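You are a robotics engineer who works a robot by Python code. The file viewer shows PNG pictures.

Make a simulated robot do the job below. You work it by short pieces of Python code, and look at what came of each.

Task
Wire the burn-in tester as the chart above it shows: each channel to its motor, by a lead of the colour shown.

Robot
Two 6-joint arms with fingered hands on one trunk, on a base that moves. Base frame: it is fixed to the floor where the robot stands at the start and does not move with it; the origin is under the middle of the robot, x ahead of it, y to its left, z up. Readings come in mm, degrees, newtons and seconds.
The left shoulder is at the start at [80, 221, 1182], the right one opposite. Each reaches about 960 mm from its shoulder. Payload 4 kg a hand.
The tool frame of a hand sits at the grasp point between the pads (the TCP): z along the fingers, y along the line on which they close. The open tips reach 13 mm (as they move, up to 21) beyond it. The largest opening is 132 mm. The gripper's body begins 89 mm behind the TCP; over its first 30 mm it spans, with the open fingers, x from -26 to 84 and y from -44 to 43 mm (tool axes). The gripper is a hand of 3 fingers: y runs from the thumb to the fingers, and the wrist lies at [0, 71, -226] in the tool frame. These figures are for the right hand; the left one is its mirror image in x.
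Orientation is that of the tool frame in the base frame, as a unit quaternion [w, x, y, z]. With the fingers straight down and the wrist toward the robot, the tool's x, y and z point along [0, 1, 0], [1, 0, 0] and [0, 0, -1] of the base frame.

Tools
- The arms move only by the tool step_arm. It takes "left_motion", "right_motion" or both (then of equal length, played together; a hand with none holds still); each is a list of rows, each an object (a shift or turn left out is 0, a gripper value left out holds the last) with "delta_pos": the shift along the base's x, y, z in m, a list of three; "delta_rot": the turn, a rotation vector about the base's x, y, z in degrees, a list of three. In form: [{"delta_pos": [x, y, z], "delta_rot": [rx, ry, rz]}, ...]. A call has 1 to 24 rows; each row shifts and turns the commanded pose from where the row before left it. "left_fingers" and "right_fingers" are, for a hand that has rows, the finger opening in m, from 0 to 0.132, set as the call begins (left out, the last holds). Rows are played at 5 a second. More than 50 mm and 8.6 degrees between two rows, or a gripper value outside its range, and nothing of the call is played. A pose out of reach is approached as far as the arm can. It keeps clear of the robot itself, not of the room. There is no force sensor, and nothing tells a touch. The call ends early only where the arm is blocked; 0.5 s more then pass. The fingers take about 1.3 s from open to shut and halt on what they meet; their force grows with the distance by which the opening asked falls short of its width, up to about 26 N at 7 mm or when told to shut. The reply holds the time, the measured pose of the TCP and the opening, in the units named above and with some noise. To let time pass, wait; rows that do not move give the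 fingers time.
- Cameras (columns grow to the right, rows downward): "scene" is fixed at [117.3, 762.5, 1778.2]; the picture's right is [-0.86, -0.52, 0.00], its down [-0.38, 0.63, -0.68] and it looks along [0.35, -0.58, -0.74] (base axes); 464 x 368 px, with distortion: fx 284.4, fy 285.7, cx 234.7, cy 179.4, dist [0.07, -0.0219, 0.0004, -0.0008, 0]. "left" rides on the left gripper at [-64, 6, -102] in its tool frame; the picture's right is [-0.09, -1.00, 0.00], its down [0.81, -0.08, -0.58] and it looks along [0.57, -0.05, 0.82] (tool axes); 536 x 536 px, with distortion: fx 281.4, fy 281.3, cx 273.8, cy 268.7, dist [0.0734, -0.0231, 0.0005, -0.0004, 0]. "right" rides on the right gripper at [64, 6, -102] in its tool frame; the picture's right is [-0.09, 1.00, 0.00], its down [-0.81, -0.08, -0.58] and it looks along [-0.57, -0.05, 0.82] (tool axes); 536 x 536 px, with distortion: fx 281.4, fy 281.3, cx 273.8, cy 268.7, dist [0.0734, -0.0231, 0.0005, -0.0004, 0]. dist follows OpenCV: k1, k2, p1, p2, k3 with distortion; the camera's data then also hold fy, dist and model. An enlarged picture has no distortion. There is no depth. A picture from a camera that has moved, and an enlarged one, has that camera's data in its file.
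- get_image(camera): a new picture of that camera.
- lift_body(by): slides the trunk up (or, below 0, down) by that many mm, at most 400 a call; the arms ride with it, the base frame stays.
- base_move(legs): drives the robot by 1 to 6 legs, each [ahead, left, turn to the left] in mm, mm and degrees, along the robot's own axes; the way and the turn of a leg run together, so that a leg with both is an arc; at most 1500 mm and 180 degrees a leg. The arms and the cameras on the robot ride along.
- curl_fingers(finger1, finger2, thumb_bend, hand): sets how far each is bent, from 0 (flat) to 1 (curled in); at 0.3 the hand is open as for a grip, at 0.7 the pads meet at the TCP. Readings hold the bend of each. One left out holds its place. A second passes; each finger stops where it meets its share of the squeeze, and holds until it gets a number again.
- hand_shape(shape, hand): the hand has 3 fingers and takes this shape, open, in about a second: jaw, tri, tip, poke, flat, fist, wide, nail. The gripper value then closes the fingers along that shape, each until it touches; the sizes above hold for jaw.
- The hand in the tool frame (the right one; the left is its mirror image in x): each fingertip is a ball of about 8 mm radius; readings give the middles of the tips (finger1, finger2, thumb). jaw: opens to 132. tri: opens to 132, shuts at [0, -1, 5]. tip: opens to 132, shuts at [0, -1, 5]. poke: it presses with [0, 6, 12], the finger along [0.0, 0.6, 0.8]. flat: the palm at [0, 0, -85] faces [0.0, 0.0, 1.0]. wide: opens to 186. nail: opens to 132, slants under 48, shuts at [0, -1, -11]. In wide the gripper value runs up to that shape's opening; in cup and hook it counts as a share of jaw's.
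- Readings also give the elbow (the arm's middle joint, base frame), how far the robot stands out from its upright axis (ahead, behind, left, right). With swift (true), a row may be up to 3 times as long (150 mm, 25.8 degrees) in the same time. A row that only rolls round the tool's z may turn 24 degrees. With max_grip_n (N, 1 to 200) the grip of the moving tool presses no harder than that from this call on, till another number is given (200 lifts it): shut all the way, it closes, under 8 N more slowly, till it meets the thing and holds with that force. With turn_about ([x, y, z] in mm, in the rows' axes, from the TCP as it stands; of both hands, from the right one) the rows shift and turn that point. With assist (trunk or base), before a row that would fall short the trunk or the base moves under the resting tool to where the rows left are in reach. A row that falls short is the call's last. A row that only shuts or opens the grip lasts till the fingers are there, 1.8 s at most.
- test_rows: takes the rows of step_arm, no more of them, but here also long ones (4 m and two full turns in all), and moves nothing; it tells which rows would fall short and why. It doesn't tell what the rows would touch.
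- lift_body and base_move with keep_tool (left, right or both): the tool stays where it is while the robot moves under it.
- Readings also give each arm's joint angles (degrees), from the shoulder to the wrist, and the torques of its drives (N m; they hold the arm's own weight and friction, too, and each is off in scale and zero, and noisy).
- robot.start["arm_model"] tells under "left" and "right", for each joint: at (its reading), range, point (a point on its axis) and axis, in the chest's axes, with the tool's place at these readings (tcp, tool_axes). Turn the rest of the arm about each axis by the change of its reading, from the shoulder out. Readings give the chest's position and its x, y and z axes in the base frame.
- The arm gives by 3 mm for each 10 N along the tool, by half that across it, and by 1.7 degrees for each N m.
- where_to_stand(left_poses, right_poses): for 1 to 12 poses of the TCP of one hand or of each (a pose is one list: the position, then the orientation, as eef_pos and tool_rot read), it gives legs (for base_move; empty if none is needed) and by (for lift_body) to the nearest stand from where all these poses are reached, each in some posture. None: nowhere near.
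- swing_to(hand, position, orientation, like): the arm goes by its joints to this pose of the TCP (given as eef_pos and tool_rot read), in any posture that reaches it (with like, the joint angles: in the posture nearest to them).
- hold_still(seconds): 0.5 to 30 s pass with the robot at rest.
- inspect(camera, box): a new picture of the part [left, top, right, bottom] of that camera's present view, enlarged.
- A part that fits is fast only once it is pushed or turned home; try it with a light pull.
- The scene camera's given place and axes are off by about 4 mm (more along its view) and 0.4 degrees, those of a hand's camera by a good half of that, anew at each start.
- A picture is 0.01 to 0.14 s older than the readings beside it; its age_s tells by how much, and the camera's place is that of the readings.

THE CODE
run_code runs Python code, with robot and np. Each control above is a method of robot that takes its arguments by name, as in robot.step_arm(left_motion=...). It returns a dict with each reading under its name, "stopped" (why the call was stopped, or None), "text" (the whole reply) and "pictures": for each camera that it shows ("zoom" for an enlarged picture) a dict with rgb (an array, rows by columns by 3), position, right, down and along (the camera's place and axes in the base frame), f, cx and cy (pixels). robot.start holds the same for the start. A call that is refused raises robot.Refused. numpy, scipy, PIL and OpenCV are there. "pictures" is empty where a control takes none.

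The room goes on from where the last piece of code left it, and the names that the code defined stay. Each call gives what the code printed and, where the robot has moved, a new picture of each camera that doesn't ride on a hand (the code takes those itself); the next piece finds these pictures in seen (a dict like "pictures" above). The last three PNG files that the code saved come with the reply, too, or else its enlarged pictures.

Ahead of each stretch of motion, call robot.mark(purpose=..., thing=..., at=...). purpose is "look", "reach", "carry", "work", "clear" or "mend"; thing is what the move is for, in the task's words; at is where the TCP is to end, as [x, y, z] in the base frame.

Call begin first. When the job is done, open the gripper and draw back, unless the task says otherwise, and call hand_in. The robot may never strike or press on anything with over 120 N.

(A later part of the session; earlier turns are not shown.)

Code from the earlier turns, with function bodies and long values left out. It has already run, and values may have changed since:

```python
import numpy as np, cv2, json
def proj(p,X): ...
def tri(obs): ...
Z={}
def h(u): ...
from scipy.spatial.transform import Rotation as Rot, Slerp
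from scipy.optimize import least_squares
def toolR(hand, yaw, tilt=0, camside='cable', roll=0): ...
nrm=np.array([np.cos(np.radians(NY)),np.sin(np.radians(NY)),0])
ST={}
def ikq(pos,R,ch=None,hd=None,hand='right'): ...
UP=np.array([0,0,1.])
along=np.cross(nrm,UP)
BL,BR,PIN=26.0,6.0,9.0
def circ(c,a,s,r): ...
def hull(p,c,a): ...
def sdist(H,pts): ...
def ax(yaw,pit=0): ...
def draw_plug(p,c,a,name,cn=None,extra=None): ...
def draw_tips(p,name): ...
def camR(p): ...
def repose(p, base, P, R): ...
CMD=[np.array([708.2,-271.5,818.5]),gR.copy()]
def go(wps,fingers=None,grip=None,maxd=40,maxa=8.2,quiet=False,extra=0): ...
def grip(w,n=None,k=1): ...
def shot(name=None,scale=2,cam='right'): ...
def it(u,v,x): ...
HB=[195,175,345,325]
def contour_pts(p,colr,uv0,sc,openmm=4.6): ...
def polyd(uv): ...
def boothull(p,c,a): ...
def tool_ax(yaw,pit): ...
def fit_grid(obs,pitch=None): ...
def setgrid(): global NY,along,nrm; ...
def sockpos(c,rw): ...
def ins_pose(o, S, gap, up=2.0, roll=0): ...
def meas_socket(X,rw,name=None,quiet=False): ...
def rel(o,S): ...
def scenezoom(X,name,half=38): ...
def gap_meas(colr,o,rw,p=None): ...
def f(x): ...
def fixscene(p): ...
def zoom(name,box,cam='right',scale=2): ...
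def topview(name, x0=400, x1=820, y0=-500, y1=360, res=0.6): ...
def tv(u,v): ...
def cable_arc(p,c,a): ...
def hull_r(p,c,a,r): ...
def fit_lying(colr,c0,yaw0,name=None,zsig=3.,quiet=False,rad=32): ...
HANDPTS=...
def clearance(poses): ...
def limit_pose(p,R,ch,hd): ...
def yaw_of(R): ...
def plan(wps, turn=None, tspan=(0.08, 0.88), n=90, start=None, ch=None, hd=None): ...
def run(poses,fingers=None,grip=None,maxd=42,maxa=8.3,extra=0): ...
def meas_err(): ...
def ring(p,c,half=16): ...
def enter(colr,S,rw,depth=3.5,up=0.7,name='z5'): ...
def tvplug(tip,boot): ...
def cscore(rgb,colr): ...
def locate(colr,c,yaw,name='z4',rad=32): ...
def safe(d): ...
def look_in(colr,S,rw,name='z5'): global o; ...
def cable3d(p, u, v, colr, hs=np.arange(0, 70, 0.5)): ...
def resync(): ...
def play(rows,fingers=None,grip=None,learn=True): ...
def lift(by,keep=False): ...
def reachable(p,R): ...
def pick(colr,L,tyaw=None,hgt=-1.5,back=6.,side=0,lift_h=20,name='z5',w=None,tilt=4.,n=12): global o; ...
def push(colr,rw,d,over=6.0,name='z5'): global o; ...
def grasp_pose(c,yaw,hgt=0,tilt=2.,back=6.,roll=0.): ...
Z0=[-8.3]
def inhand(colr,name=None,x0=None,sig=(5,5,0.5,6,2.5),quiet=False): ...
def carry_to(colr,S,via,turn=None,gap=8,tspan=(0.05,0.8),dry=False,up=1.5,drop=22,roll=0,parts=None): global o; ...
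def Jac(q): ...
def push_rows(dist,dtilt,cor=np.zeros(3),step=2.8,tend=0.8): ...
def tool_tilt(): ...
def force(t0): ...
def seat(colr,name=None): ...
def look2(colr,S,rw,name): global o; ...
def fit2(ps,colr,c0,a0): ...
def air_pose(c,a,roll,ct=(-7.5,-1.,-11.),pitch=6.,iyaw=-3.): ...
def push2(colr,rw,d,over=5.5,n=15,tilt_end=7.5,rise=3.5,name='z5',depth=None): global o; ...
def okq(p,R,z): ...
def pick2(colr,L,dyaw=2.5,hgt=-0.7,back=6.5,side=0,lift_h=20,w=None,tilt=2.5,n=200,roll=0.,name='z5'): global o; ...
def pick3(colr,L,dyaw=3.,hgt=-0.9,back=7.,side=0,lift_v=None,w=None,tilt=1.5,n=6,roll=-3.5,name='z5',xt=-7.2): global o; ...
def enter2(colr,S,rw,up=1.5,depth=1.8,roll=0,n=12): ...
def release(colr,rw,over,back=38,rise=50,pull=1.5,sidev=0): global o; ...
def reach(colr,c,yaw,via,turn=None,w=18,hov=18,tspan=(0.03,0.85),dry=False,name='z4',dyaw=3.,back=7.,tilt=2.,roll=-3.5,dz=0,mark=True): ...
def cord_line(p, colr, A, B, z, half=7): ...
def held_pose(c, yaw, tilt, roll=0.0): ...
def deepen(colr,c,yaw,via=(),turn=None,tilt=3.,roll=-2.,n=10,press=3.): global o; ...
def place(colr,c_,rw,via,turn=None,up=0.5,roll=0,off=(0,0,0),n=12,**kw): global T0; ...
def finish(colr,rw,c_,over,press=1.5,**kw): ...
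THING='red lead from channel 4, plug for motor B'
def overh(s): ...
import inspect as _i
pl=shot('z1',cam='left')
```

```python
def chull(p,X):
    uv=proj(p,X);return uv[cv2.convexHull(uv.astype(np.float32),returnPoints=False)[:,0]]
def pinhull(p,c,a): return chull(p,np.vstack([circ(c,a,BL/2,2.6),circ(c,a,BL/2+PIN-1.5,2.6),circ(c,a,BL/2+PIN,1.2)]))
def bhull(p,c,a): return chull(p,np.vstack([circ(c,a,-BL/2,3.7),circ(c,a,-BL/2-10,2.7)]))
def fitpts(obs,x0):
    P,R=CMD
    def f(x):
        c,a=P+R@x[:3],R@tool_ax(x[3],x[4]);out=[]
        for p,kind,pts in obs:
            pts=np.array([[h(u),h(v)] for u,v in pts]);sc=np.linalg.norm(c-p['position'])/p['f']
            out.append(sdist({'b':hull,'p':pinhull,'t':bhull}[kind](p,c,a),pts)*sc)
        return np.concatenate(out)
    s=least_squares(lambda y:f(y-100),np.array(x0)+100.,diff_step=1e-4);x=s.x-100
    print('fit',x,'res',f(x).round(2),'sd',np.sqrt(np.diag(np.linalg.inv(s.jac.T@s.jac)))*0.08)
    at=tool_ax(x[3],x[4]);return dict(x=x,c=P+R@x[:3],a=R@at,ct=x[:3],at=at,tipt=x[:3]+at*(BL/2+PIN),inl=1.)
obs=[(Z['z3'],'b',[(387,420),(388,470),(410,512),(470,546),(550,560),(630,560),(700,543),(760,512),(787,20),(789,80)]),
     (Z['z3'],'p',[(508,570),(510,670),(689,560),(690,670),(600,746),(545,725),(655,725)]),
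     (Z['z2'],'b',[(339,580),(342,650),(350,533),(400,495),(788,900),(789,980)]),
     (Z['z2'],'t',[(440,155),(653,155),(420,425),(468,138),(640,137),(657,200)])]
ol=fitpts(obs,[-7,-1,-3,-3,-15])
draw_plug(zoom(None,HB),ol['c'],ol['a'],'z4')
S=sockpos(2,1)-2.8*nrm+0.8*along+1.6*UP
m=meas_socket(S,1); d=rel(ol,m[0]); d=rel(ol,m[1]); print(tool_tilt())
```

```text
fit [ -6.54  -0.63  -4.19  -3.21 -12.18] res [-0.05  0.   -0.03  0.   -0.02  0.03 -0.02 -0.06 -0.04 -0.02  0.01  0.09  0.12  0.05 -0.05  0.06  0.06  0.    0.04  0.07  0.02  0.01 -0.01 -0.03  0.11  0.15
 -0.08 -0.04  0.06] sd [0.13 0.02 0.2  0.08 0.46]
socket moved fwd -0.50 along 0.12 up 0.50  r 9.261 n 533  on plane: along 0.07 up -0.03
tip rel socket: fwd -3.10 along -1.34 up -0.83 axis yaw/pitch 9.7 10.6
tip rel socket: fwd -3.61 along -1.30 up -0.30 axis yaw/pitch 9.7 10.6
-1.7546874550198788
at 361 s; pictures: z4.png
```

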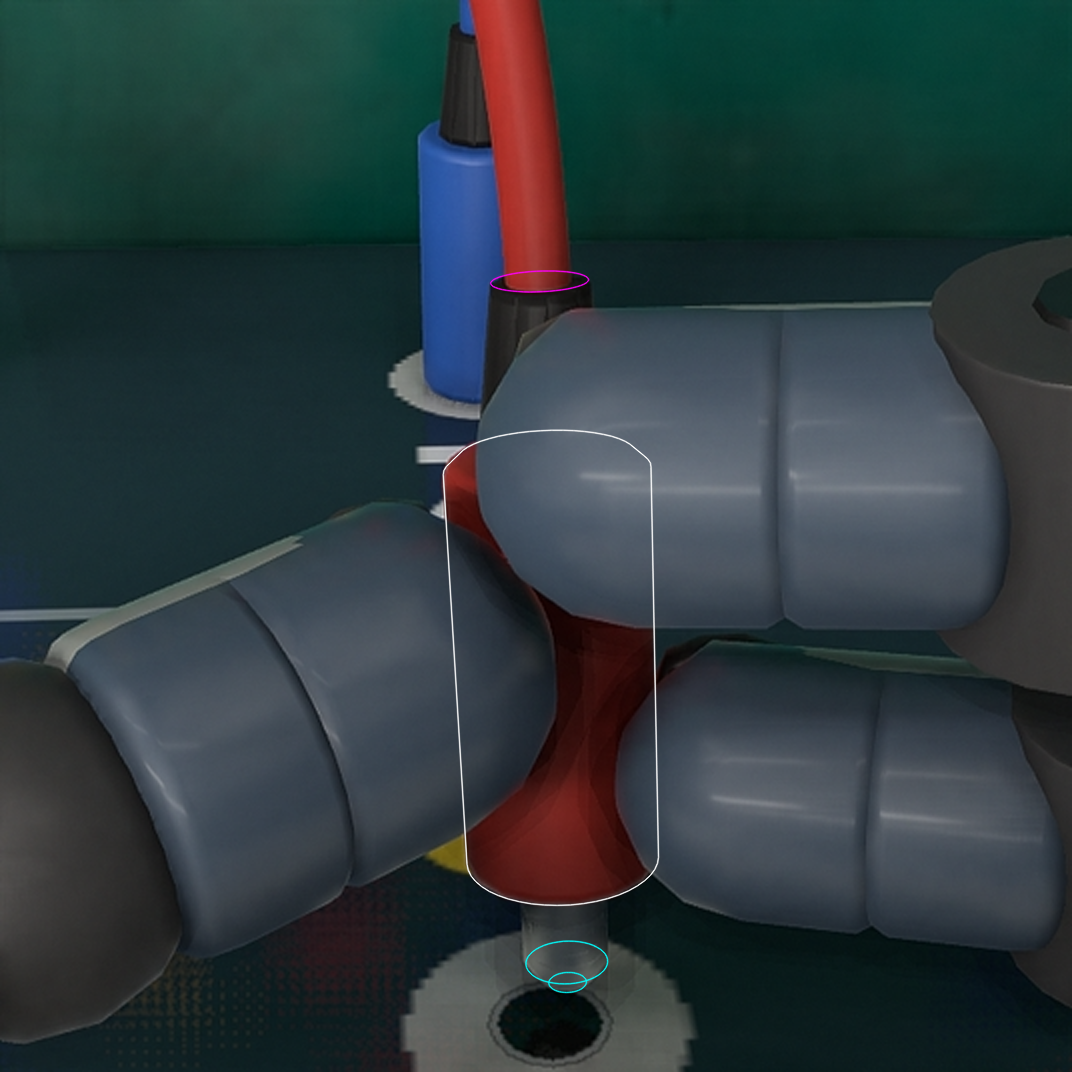

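```python
Z0[0]=-4.2
o2=inhand('R','z4',x0=ol['x'])
o=ol
S=(m[0]+m[1])/2
for gap,up in ((0.8,9.5),(-3,9.),(-6,8.5)):
    P,R=ins_pose(o,S+UP*0.3,gap,up=up,roll=5);print(P,ikq(P,R).round(0),clearance([(P,R)]),np.degrees(np.arcsin(R[:,2]@nrm)),np.degrees(Rot.from_matrix(R@CMD[1].T).as_rotvec()))
print(HANDPTS.round(0).tolist()[:40],len(HANDPTS))
X=P+HANDPTS@R.T;print(np.c_[HANDPTS,(X-S)@nrm,X[:,2]][((X-S)@nrm>-3)].round(1))
```

```text
in hand [ -6.5   -0.68  -4.2   -3.   -11.84] tip [-28.    -1.8   -8.71] inl 0.39 n 60
[709.44 181.59 931.05] [ -23.   38.   50.  -30. -107.  -63.] (np.float64(2.126431897301844), np.float64(932.5819342120105)) -2.7027854567107834 [-0.76  1.04 -2.24]
[713.14 182.09 931.3 ] [ -22.   39.   48.  -30. -107.  -63.] (np.float64(0.0), np.float64(932.8179034493836)) -3.2014227197841993 [-0.83  1.53 -2.23]
[716.05 182.47 931.55] [ -22.   40.   46.  -30. -106.  -63.] (np.float64(0.0), np.float64(933.0543082055185)) -3.7000586536517233 [-0.91  2.02 -2.23]
[[12.0, 19.0, -3.0], [-12.0, 19.0, -3.0], [0.0, -19.0, -3.0], [22.0, 45.0, -12.0], [-22.0, 45.0, -12.0], [0.0, -45.0, -18.0], [25.0, 68.0, -50.0], [-25.0, 68.0, -50.0], [12.0, -72.0, -50.0], [-12.0, -72.0, -50.0], [84.0, -10.0, -92.0], [84.0, 22.0, -92.0], [-36.0, 0.0, -115.0], [-28.0, 45.0, -90.0], [-28.0, -45.0, -90.0], [-50.0, 71.0, -226.0], [50.0, 71.0, -226.0], [0.0, 125.0, -226.0], [-30.0, 0.0, -6.0]] 19
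[[ -22.    45.   -12.    -2.9  945.7]
 [ -25.    68.   -50.     1.   985.1]
 [ -12.   -72.   -50.    -2.6  975. ]
 [ -36.     0.  -115.    20.7 1043.9]
 [ -28.    45.   -90.     8.1 1023. ]
 [ -28.   -45.   -90.    14.1 1015.9]
 [ -50.    71.  -226.    37.  1159. ]
 [ -30.     0.    -6.     7.7  935.7]]
at 361 s; pictures: z4.png
```

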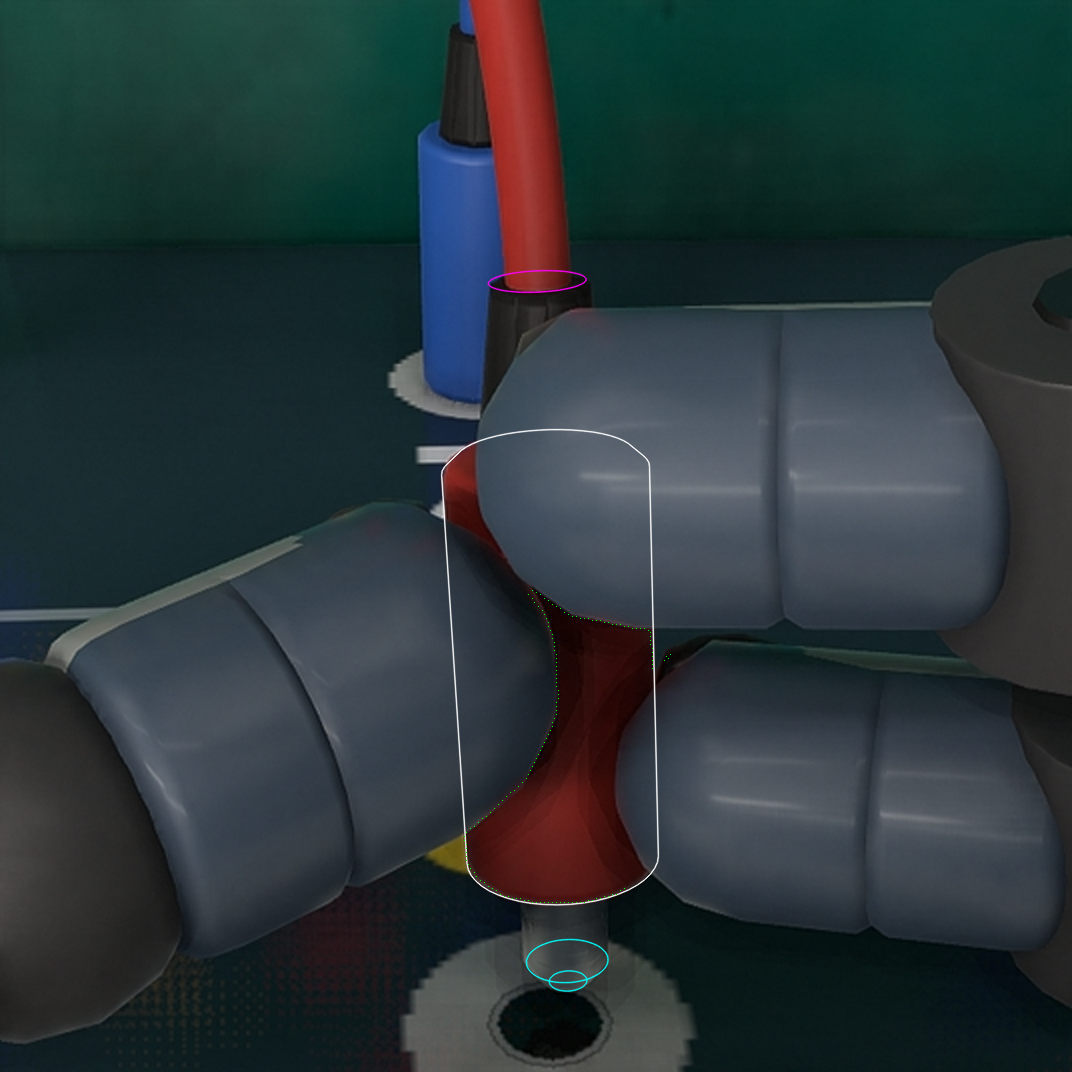

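```python
print(THING)
T0=list(ST['right_joint torques'])
robot.mark(purpose='mend',thing=THING,at=ins_pose(o,S,-5.5,up=9.7,roll=5)[0].tolist())
go([ins_pose(o,S+UP*0.2,1.0,up=9.7,roll=5),ins_pose(o,S+UP*0.2,-1.8,up=9.7,roll=5)],maxd=2.5,extra=1)
o2=inhand('R',None,x0=ol['x']);m=meas_socket(S,1)
if m is not None: rel(o2,m[0]);rel(o2,m[1])
force(T0)
p=zoom('z3',[235,265,305,335]);zoom('z4',HB);print(ST['right_fingertips'])
```

```text
red lead from channel 4, plug for motor B
t 362.0 cmd [712.04 181.94 930.85] meas-cmd [ 0.16  1.56 -1.55] [-0.06 -0.6   0.53] w 0.1
no plug in hand
socket moved fwd 0.31 along -0.43 up 0.38  r 9.176 n 380  on plane: along -0.40 up 0.73
Traceback (most recent call last):
  File "code166", line 6, in <module>
    if m is not None: rel(o2,m[0]);rel(o2,m[1])
                      ~~~^^^^^^^^^
  File "code41", line 10, in rel
    d=CMD[0]+CMD[1]@o['tipt']-S;print('tip rel socket: fwd %.2f along %.2f up %.2f'%(d@nrm,d@along,d[2]),'axis yaw/pitch %.1f %.1f'%yp(CMD[1]@o['at']));return d
                    ~^^^^^^^^
TypeError: 'NoneType' object is not subscriptable
at 362 s; pictures: scene, 1400_zoom.png, 1403_zoom.png
```

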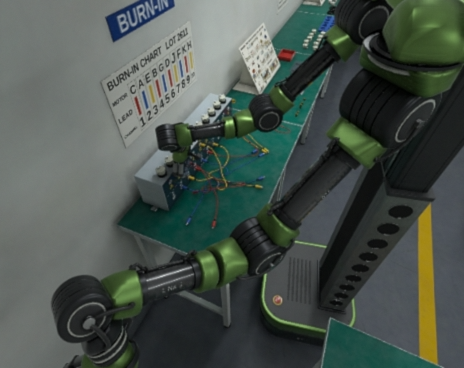

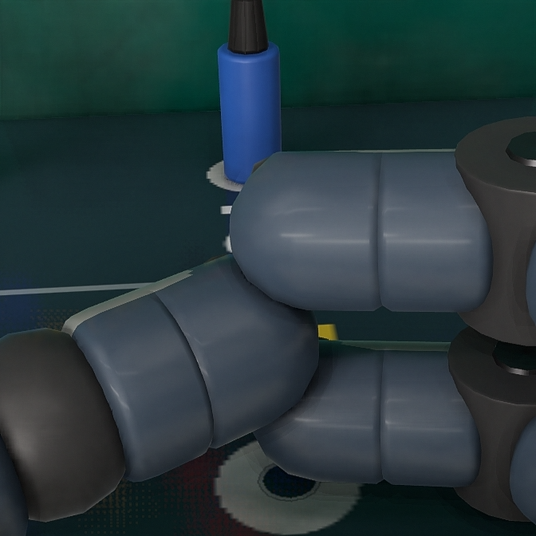

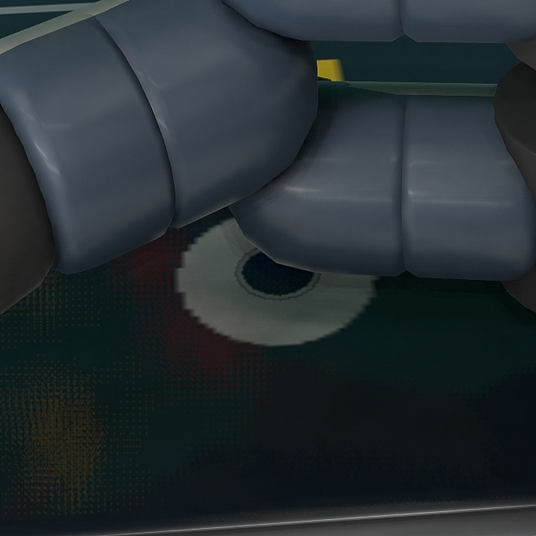

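```python
Z0[0]=-8.3
shot('z1');topview('top',res=0.55);scenezoom([680,130,830],'z3',half=34)
```

```text
at 362 s; pictures: z1.png, top.png, z3.png
```

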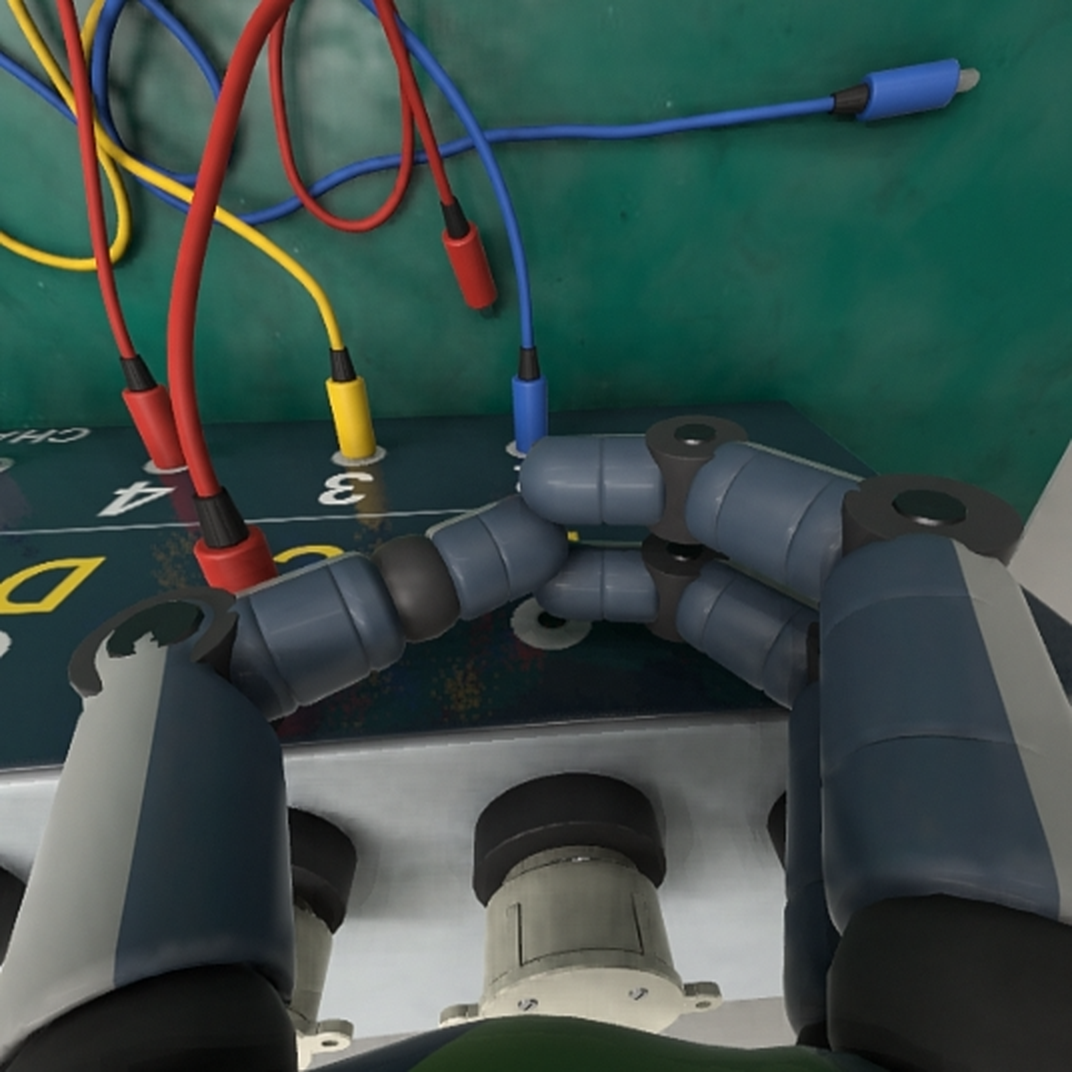

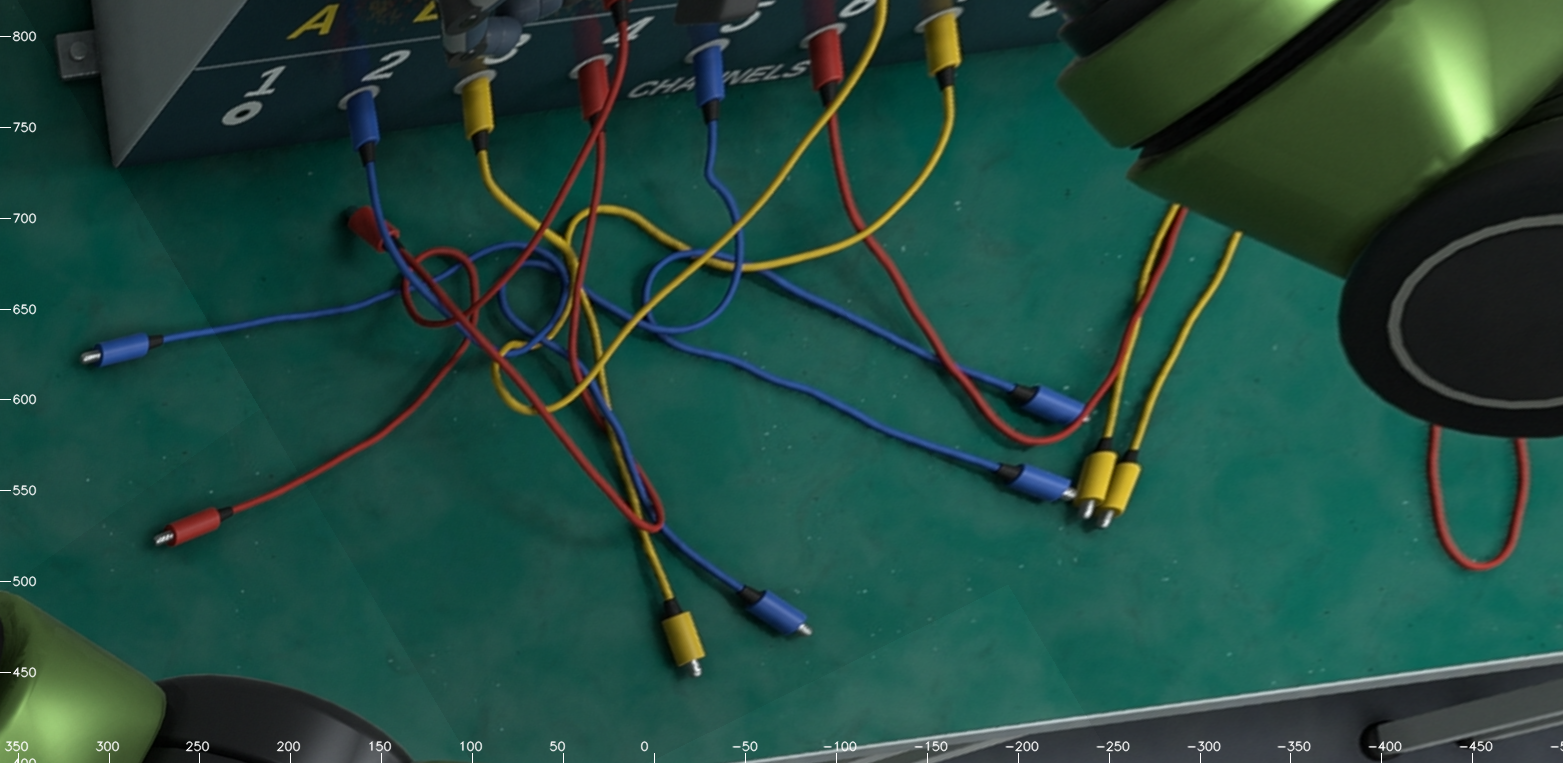

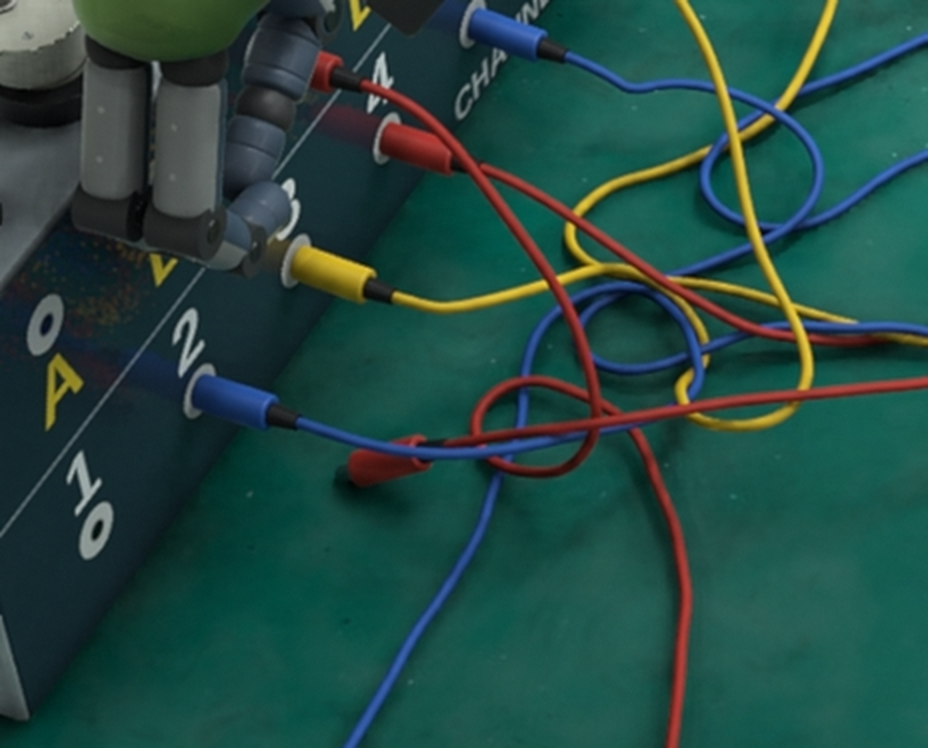

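```python
b=shot();zoom('z2',[175,70,295,190]);scenezoom([690,160,815],'z3',half=38)
```

```text
at 362 s; pictures: z2.png, z3.png
```

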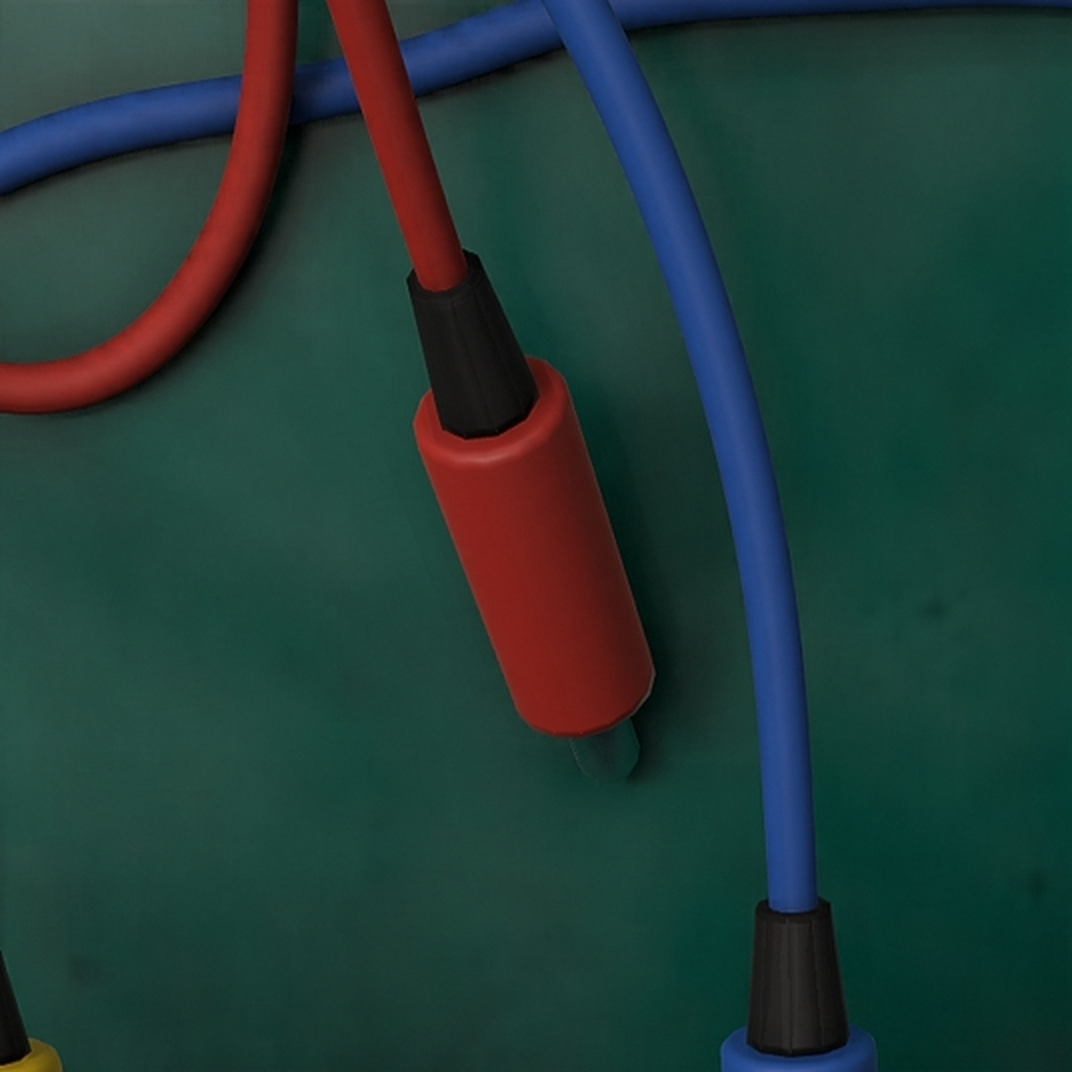

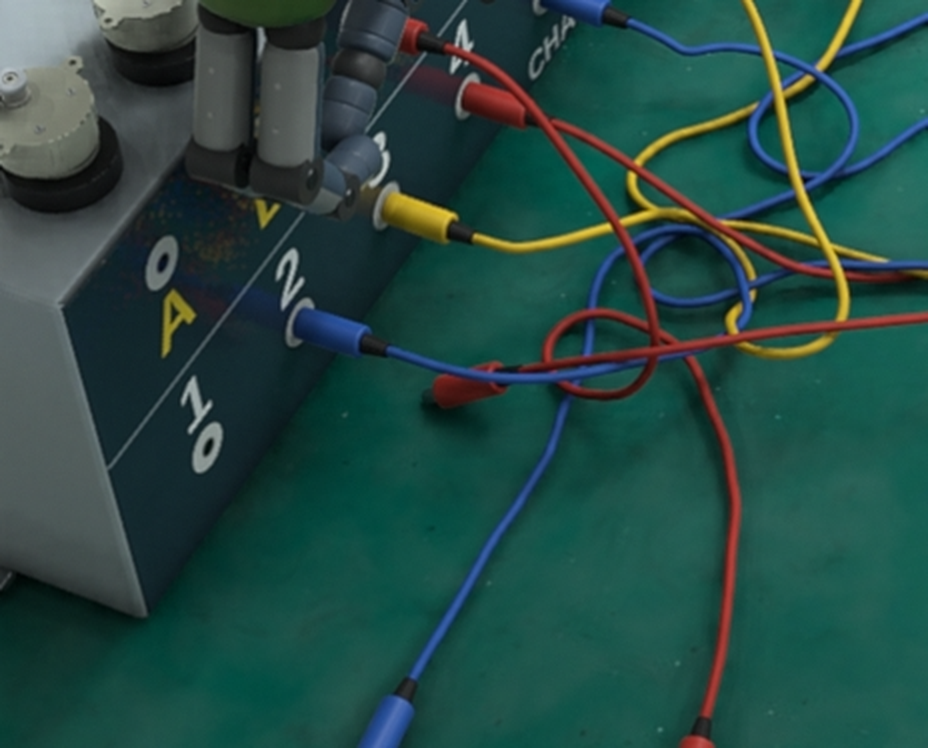

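```python
ph,psn=Z['z2'],Z['z3']
for nm,(a_,b_) in dict(tip=((608,768),(427,398)),boot=((443,275),(519,369))).items():
    print(nm,tri([(ph,h(a_[0]),h(a_[1])),(psn,h(b_[0]),h(b_[1]))]))
def fitw(obs,c0,yaw,pit,zfix=None):
    def f(x):
        c,a=x[:3],ax(x[3],x[4]);out=[]
        for p,kind,pts in obs:
            pts=np.array([[h(u),h(v)] for u,v in pts]);sc=np.linalg.norm(c-p['position'])/p['f']
            out.append(sdist({'b':hull,'p':pinhull,'t':bhull}[kind](p,c,a),pts)*sc)
        if zfix is not None: out.append([0.3*(min(circ(c,a,13,6)[:,2].min(),circ(c,a,20.5,2.6)[:,2].min(),circ(c,a,22,1.2)[:,2].min())-zfix)])
        return np.concatenate(out)
    x0=np.r_[c0,yaw,pit];s=least_squares(lambda y:f(y-100+x0),np.zeros(5)+100.,diff_step=1e-4);x=s.x-100+x0
    print('fit',x,'res',f(x).round(2),'sd',np.sqrt(np.diag(np.linalg.inv(s.jac.T@s.jac)))*0.1);return x[:3],ax(x[3],x[4])
obs=[(ph,'b',[(415,440),(440,510),(480,615),(518,713),(550,735),(590,733),(630,717),(655,680),(640,620),(600,490),(567,385),(548,362),(420,402)]),
     (ph,'p',[(572,742),(585,772),(610,782),(636,765),(635,730)]),
     (ph,'t',[(407,278),(418,330),(431,388),(480,262),(505,310),(525,355),(466,250)])]
e=meas_err();print(e)
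c,a=fitw(obs,[688,160,815],25,-25)
c,a=fitw(obs,[688,160,815],25,-25,zfix=799.5-e[2])
draw_plug(ph,c,a,'z4');draw_plug(psn,c,a,'z5')
for uv in [(793,900),(785,700),(760,500),(715,330),(650,150),(590,20)]: print('blue',uv,cable3d(ph,*uv,'B'))
for uv in [(420,200),(365,30),(265,60),(230,260),(100,375)]: print('red',uv,cable3d(ph,*uv,'R'))
```

```text
tip (array([702.82, 167.34, 803.63]), [1.4377176843831716, 1.4377176843831605])
boot (array([666.47, 155.24, 830.38]), [2.1462525700871717, 2.1462525700871082])
[ 0.6   1.42 -1.92]
fit [683.34 160.55 817.43  20.31 -30.46] res [ 0.02  0.14  0.12  0.06 -0.12 -0.26 -0.02  0.01 -0.06 -0.01 -0.04  0.06  0.1   0.02 -0.03  0.18  0.16  0.13 -0.1  -0.02  0.11 -0.07  0.22  0.22 -0.22] sd [0.1  0.04 0.77 0.11 0.47]
fit [683.72 160.42 814.29  20.48 -28.84] res [ 0.14  0.25  0.22  0.14 -0.03 -0.13  0.1   0.07  0.02  0.08  0.08  0.16  0.21  0.05 -0.05  0.07  0.11  0.16 -0.08  0.04  0.18 -0.03  0.27  0.28 -0.22  0.21] sd [0.05 0.03 0.36 0.1  0.34]
blue (793, 900) [[701.6, 180.9, 843.5]]
blue (785, 700) [[687.8, 179.1, 844.0]]
blue (760, 500) [[675.3, 176.3, 844.2]]
blue (715, 330) [[665.5, 172.5, 843.8]]
blue (650, 150) [[656.0, 167.6, 844.0]]
blue (590, 20) [[648.7, 162.8, 815.2], [649.6, 163.5, 844.2]]
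red (420, 200) [[660.6, 152.4, 833.0]]
red (365, 30) [[651.1, 147.3, 819.0], [651.5, 149.0, 836.5], [651.8, 150.9, 855.8]]
red (265, 60) [[653.6, 139.0, 808.2], [653.7, 141.6, 828.5], [653.9, 144.6, 851.5]]
red (230, 260) [[667.0, 135.1, 800.8], [666.3, 137.0, 814.5], [665.5, 139.5, 832.0]]
red (100, 375) [[674.7, 127.6, 816.5]]
at 362 s; pictures: z4.png, z5.png
```

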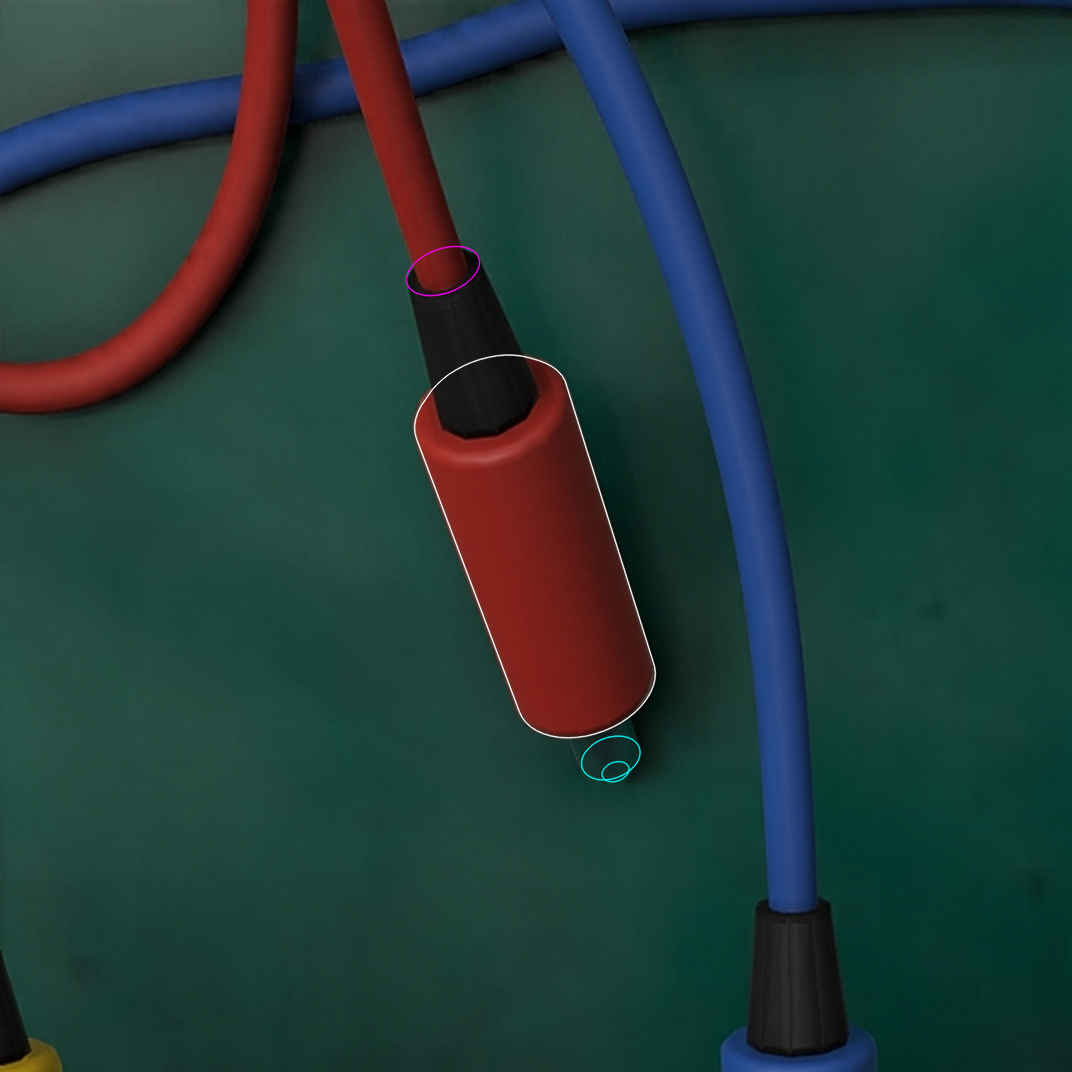

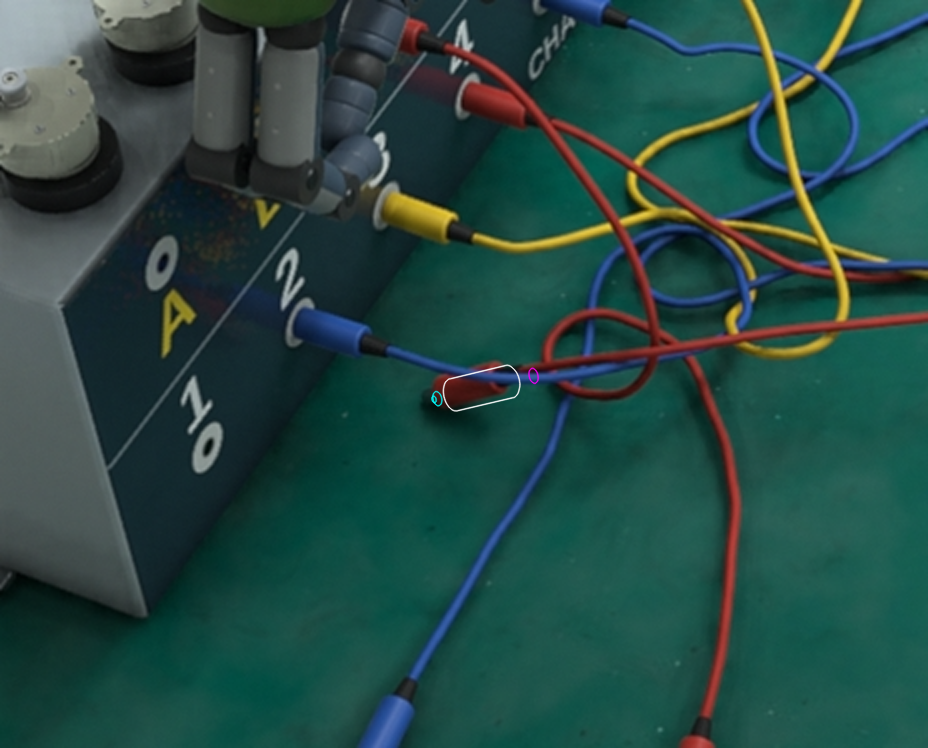

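```python
Pn=np.array([610,125,935.]);Rn=toolR('right',32,4,roll=3)
ps=plan([CMD[0]-25*nrm+14*UP,(Pn,Rn)],tspan=(0.2,1.0))
robot.mark(purpose='mend',thing=THING,at=Pn.tolist())
run(ps,fingers=24,grip=200,extra=1)
b=shot('z1');topview('top',res=0.55);print(meas_err())
```

```text
plan: turn 20, margin 5 jump 2, most lean 7, end off 0.0, clearance 0, lowest 932 [ -29.   11.   92.  -38. -107.  -81.]
t 363.7 rows 4 cmd [610. 125. 935.] meas-cmd [ 0.   1.7 -0.6] [-0.05 -0.59  0.52] w 23.9 [ -29.   11.   92.  -39. -107.  -81.]
[ 0.06  2.25 -0.74]
at 364 s; pictures: scene, z1.png, top.png
```

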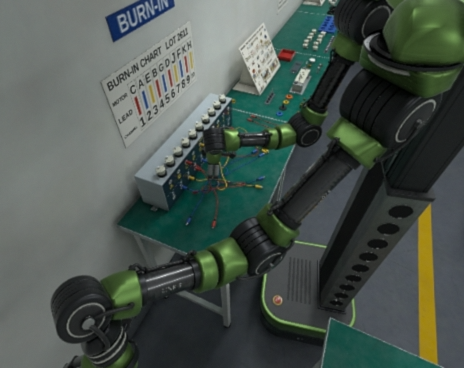

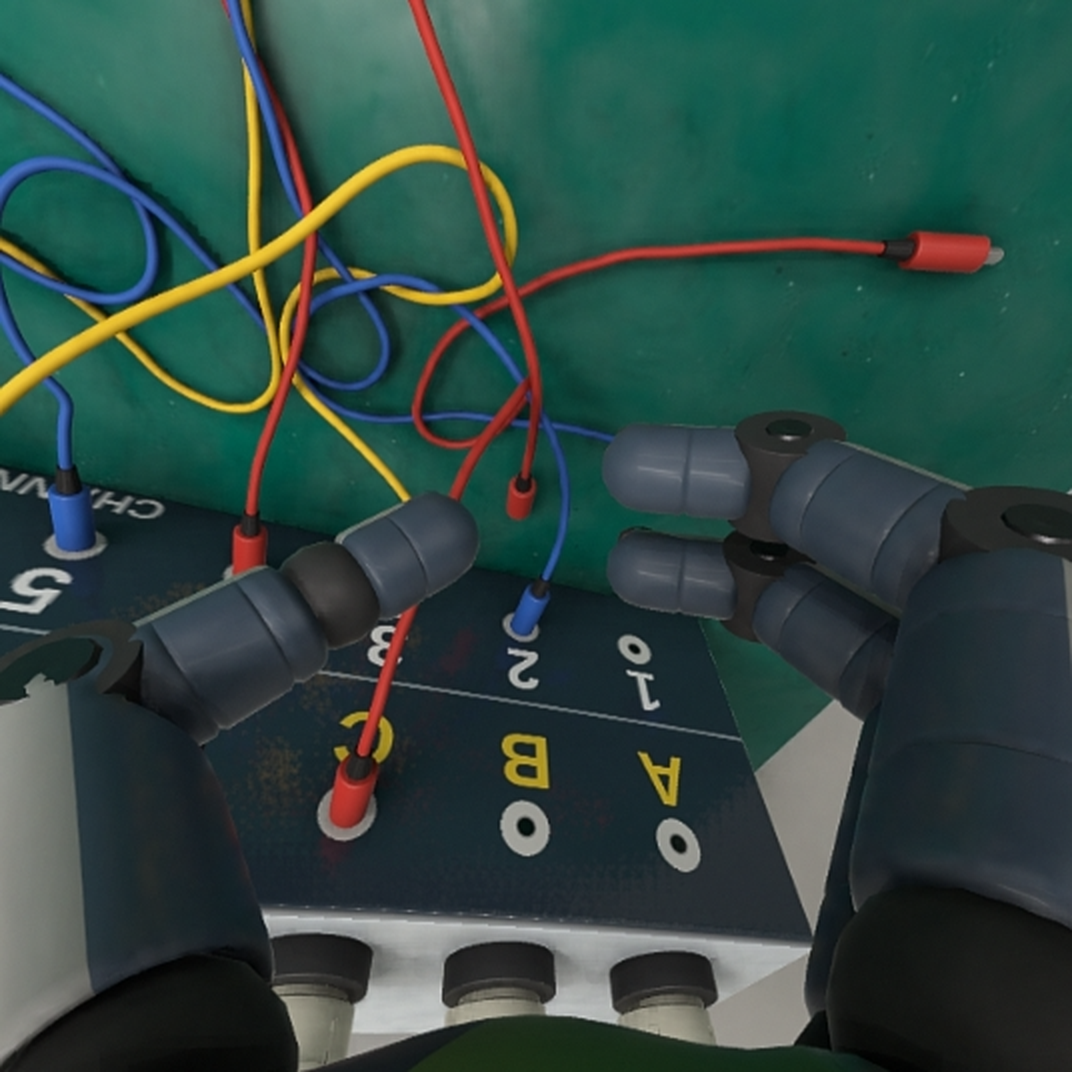

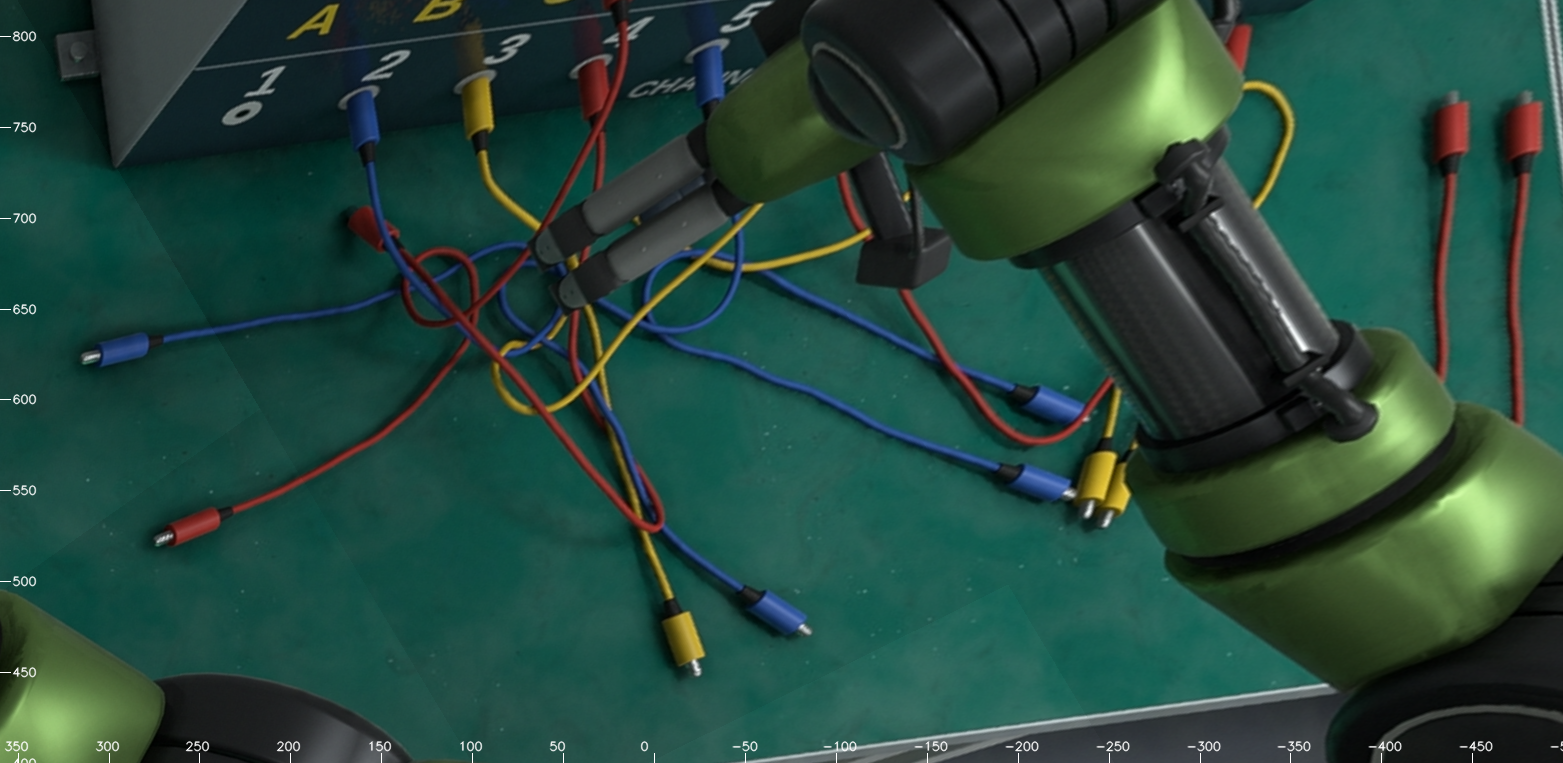

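```python
b=Z['z1'];hs=np.arange(0,130,0.5)
for uv in [(529,460),(536,420),(535,375),(527,335),(513,295),(500,255),(487,215),(474,175),(460,130),(445,85),(425,20)]: print('R2',uv,cable3d(b,*uv,'R',hs))
for uv in [(510,410),(485,442),(460,482),(405,625)]: print('R1',uv,cable3d(b,*uv,'R',hs))
for uv in [(560,545),(563,480),(550,430),(510,362),(480,325),(430,285)]: print('B',uv,cable3d(b,*uv,'B',hs))
for uv in [(510,230),(495,185),(435,152),(370,178),(300,230),(470,296)]: print('Y',uv,cable3d(b,*uv,'Y',hs))
zoom('z2',[200,120,340,260]);scenezoom([630,130,840],'z3',half=38)
```

```text
R2 (529, 460) [[658.1, 147.5, 829.5], [643.0, 139.3, 858.2], [629.7, 132.1, 883.5], [612.7, 122.9, 915.8]]
R2 (536, 420) [[645.3, 145.0, 818.5], [635.8, 139.5, 840.0], [628.5, 135.1, 856.8], [624.6, 132.9, 865.5]]
R2 (535, 375) [[618.1, 130.2, 846.0]]
R2 (527, 335) [[612.3, 125.0, 828.2], [606.7, 121.7, 847.0], [591.8, 113.1, 896.8]]
R2 (513, 295) [[609.3, 118.4, 800.0], [597.7, 112.6, 846.5], [587.2, 107.4, 888.2]]
R2 (500, 255) [[589.2, 104.5, 846.5], [582.2, 101.8, 880.5]]
R2 (487, 215) [[581.6, 97.2, 845.5], [576.5, 95.9, 876.2]]
R2 (474, 175) [[574.7, 90.4, 843.5], [571.0, 90.2, 873.0]]
R2 (460, 130) [[567.2, 83.4, 843.0], [564.9, 84.3, 869.2]]
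R2 (445, 85) [[560.5, 76.8, 841.8], [559.2, 78.4, 867.0]]
R2 (425, 20) [[551.4, 68.3, 840.5]]
R1 (510, 410) [[651.8, 136.1, 805.0], [641.4, 131.3, 828.5], [633.6, 127.7, 846.0], [629.9, 126.0, 854.5]]
R1 (485, 442) [[669.8, 131.9, 807.2], [652.8, 125.8, 839.5], [638.6, 120.7, 866.5], [619.2, 113.8, 903.2]]
R1 (460, 482) [[649.3, 116.9, 878.2]]
R1 (405, 625) [[687.4, 115.3, 908.8], [681.1, 114.1, 914.5]]
B (560, 545) [[686.4, 176.0, 840.0]]
B (563, 480) [[656.2, 161.8, 838.2], [636.5, 148.3, 874.8]]
B (550, 430) [[653.9, 157.0, 803.0], [637.9, 146.5, 838.8], [620.4, 135.1, 877.8]]
B (510, 362) [[623.0, 123.0, 831.0], [611.7, 117.8, 862.8], [603.2, 113.8, 886.5], [594.2, 109.7, 911.5]]
B (480, 325) [[605.7, 105.4, 861.8], [590.1, 100.8, 910.5]]
B (430, 285) [[605.1, 88.7, 850.2], [586.5, 88.9, 913.0]]
Y (510, 230) [[583.1, 105.2, 839.2], [573.2, 100.3, 898.5]]
Y (495, 185) [[574.1, 96.5, 844.0], [570.4, 95.4, 874.5], [568.4, 94.8, 890.5]]
Y (435, 152) [[570.8, 80.8, 874.2]]
Y (370, 178) [[592.5, 62.5, 822.5], [586.4, 66.4, 853.2]]
Y (300, 230) [[615.2, 47.2, 825.8], [611.0, 49.9, 839.2]]
Y (470, 296) [[610.3, 102.1, 823.8], [591.3, 98.1, 890.5], [584.3, 96.6, 915.2]]
at 364 s; pictures: z2.png, z3.png
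```

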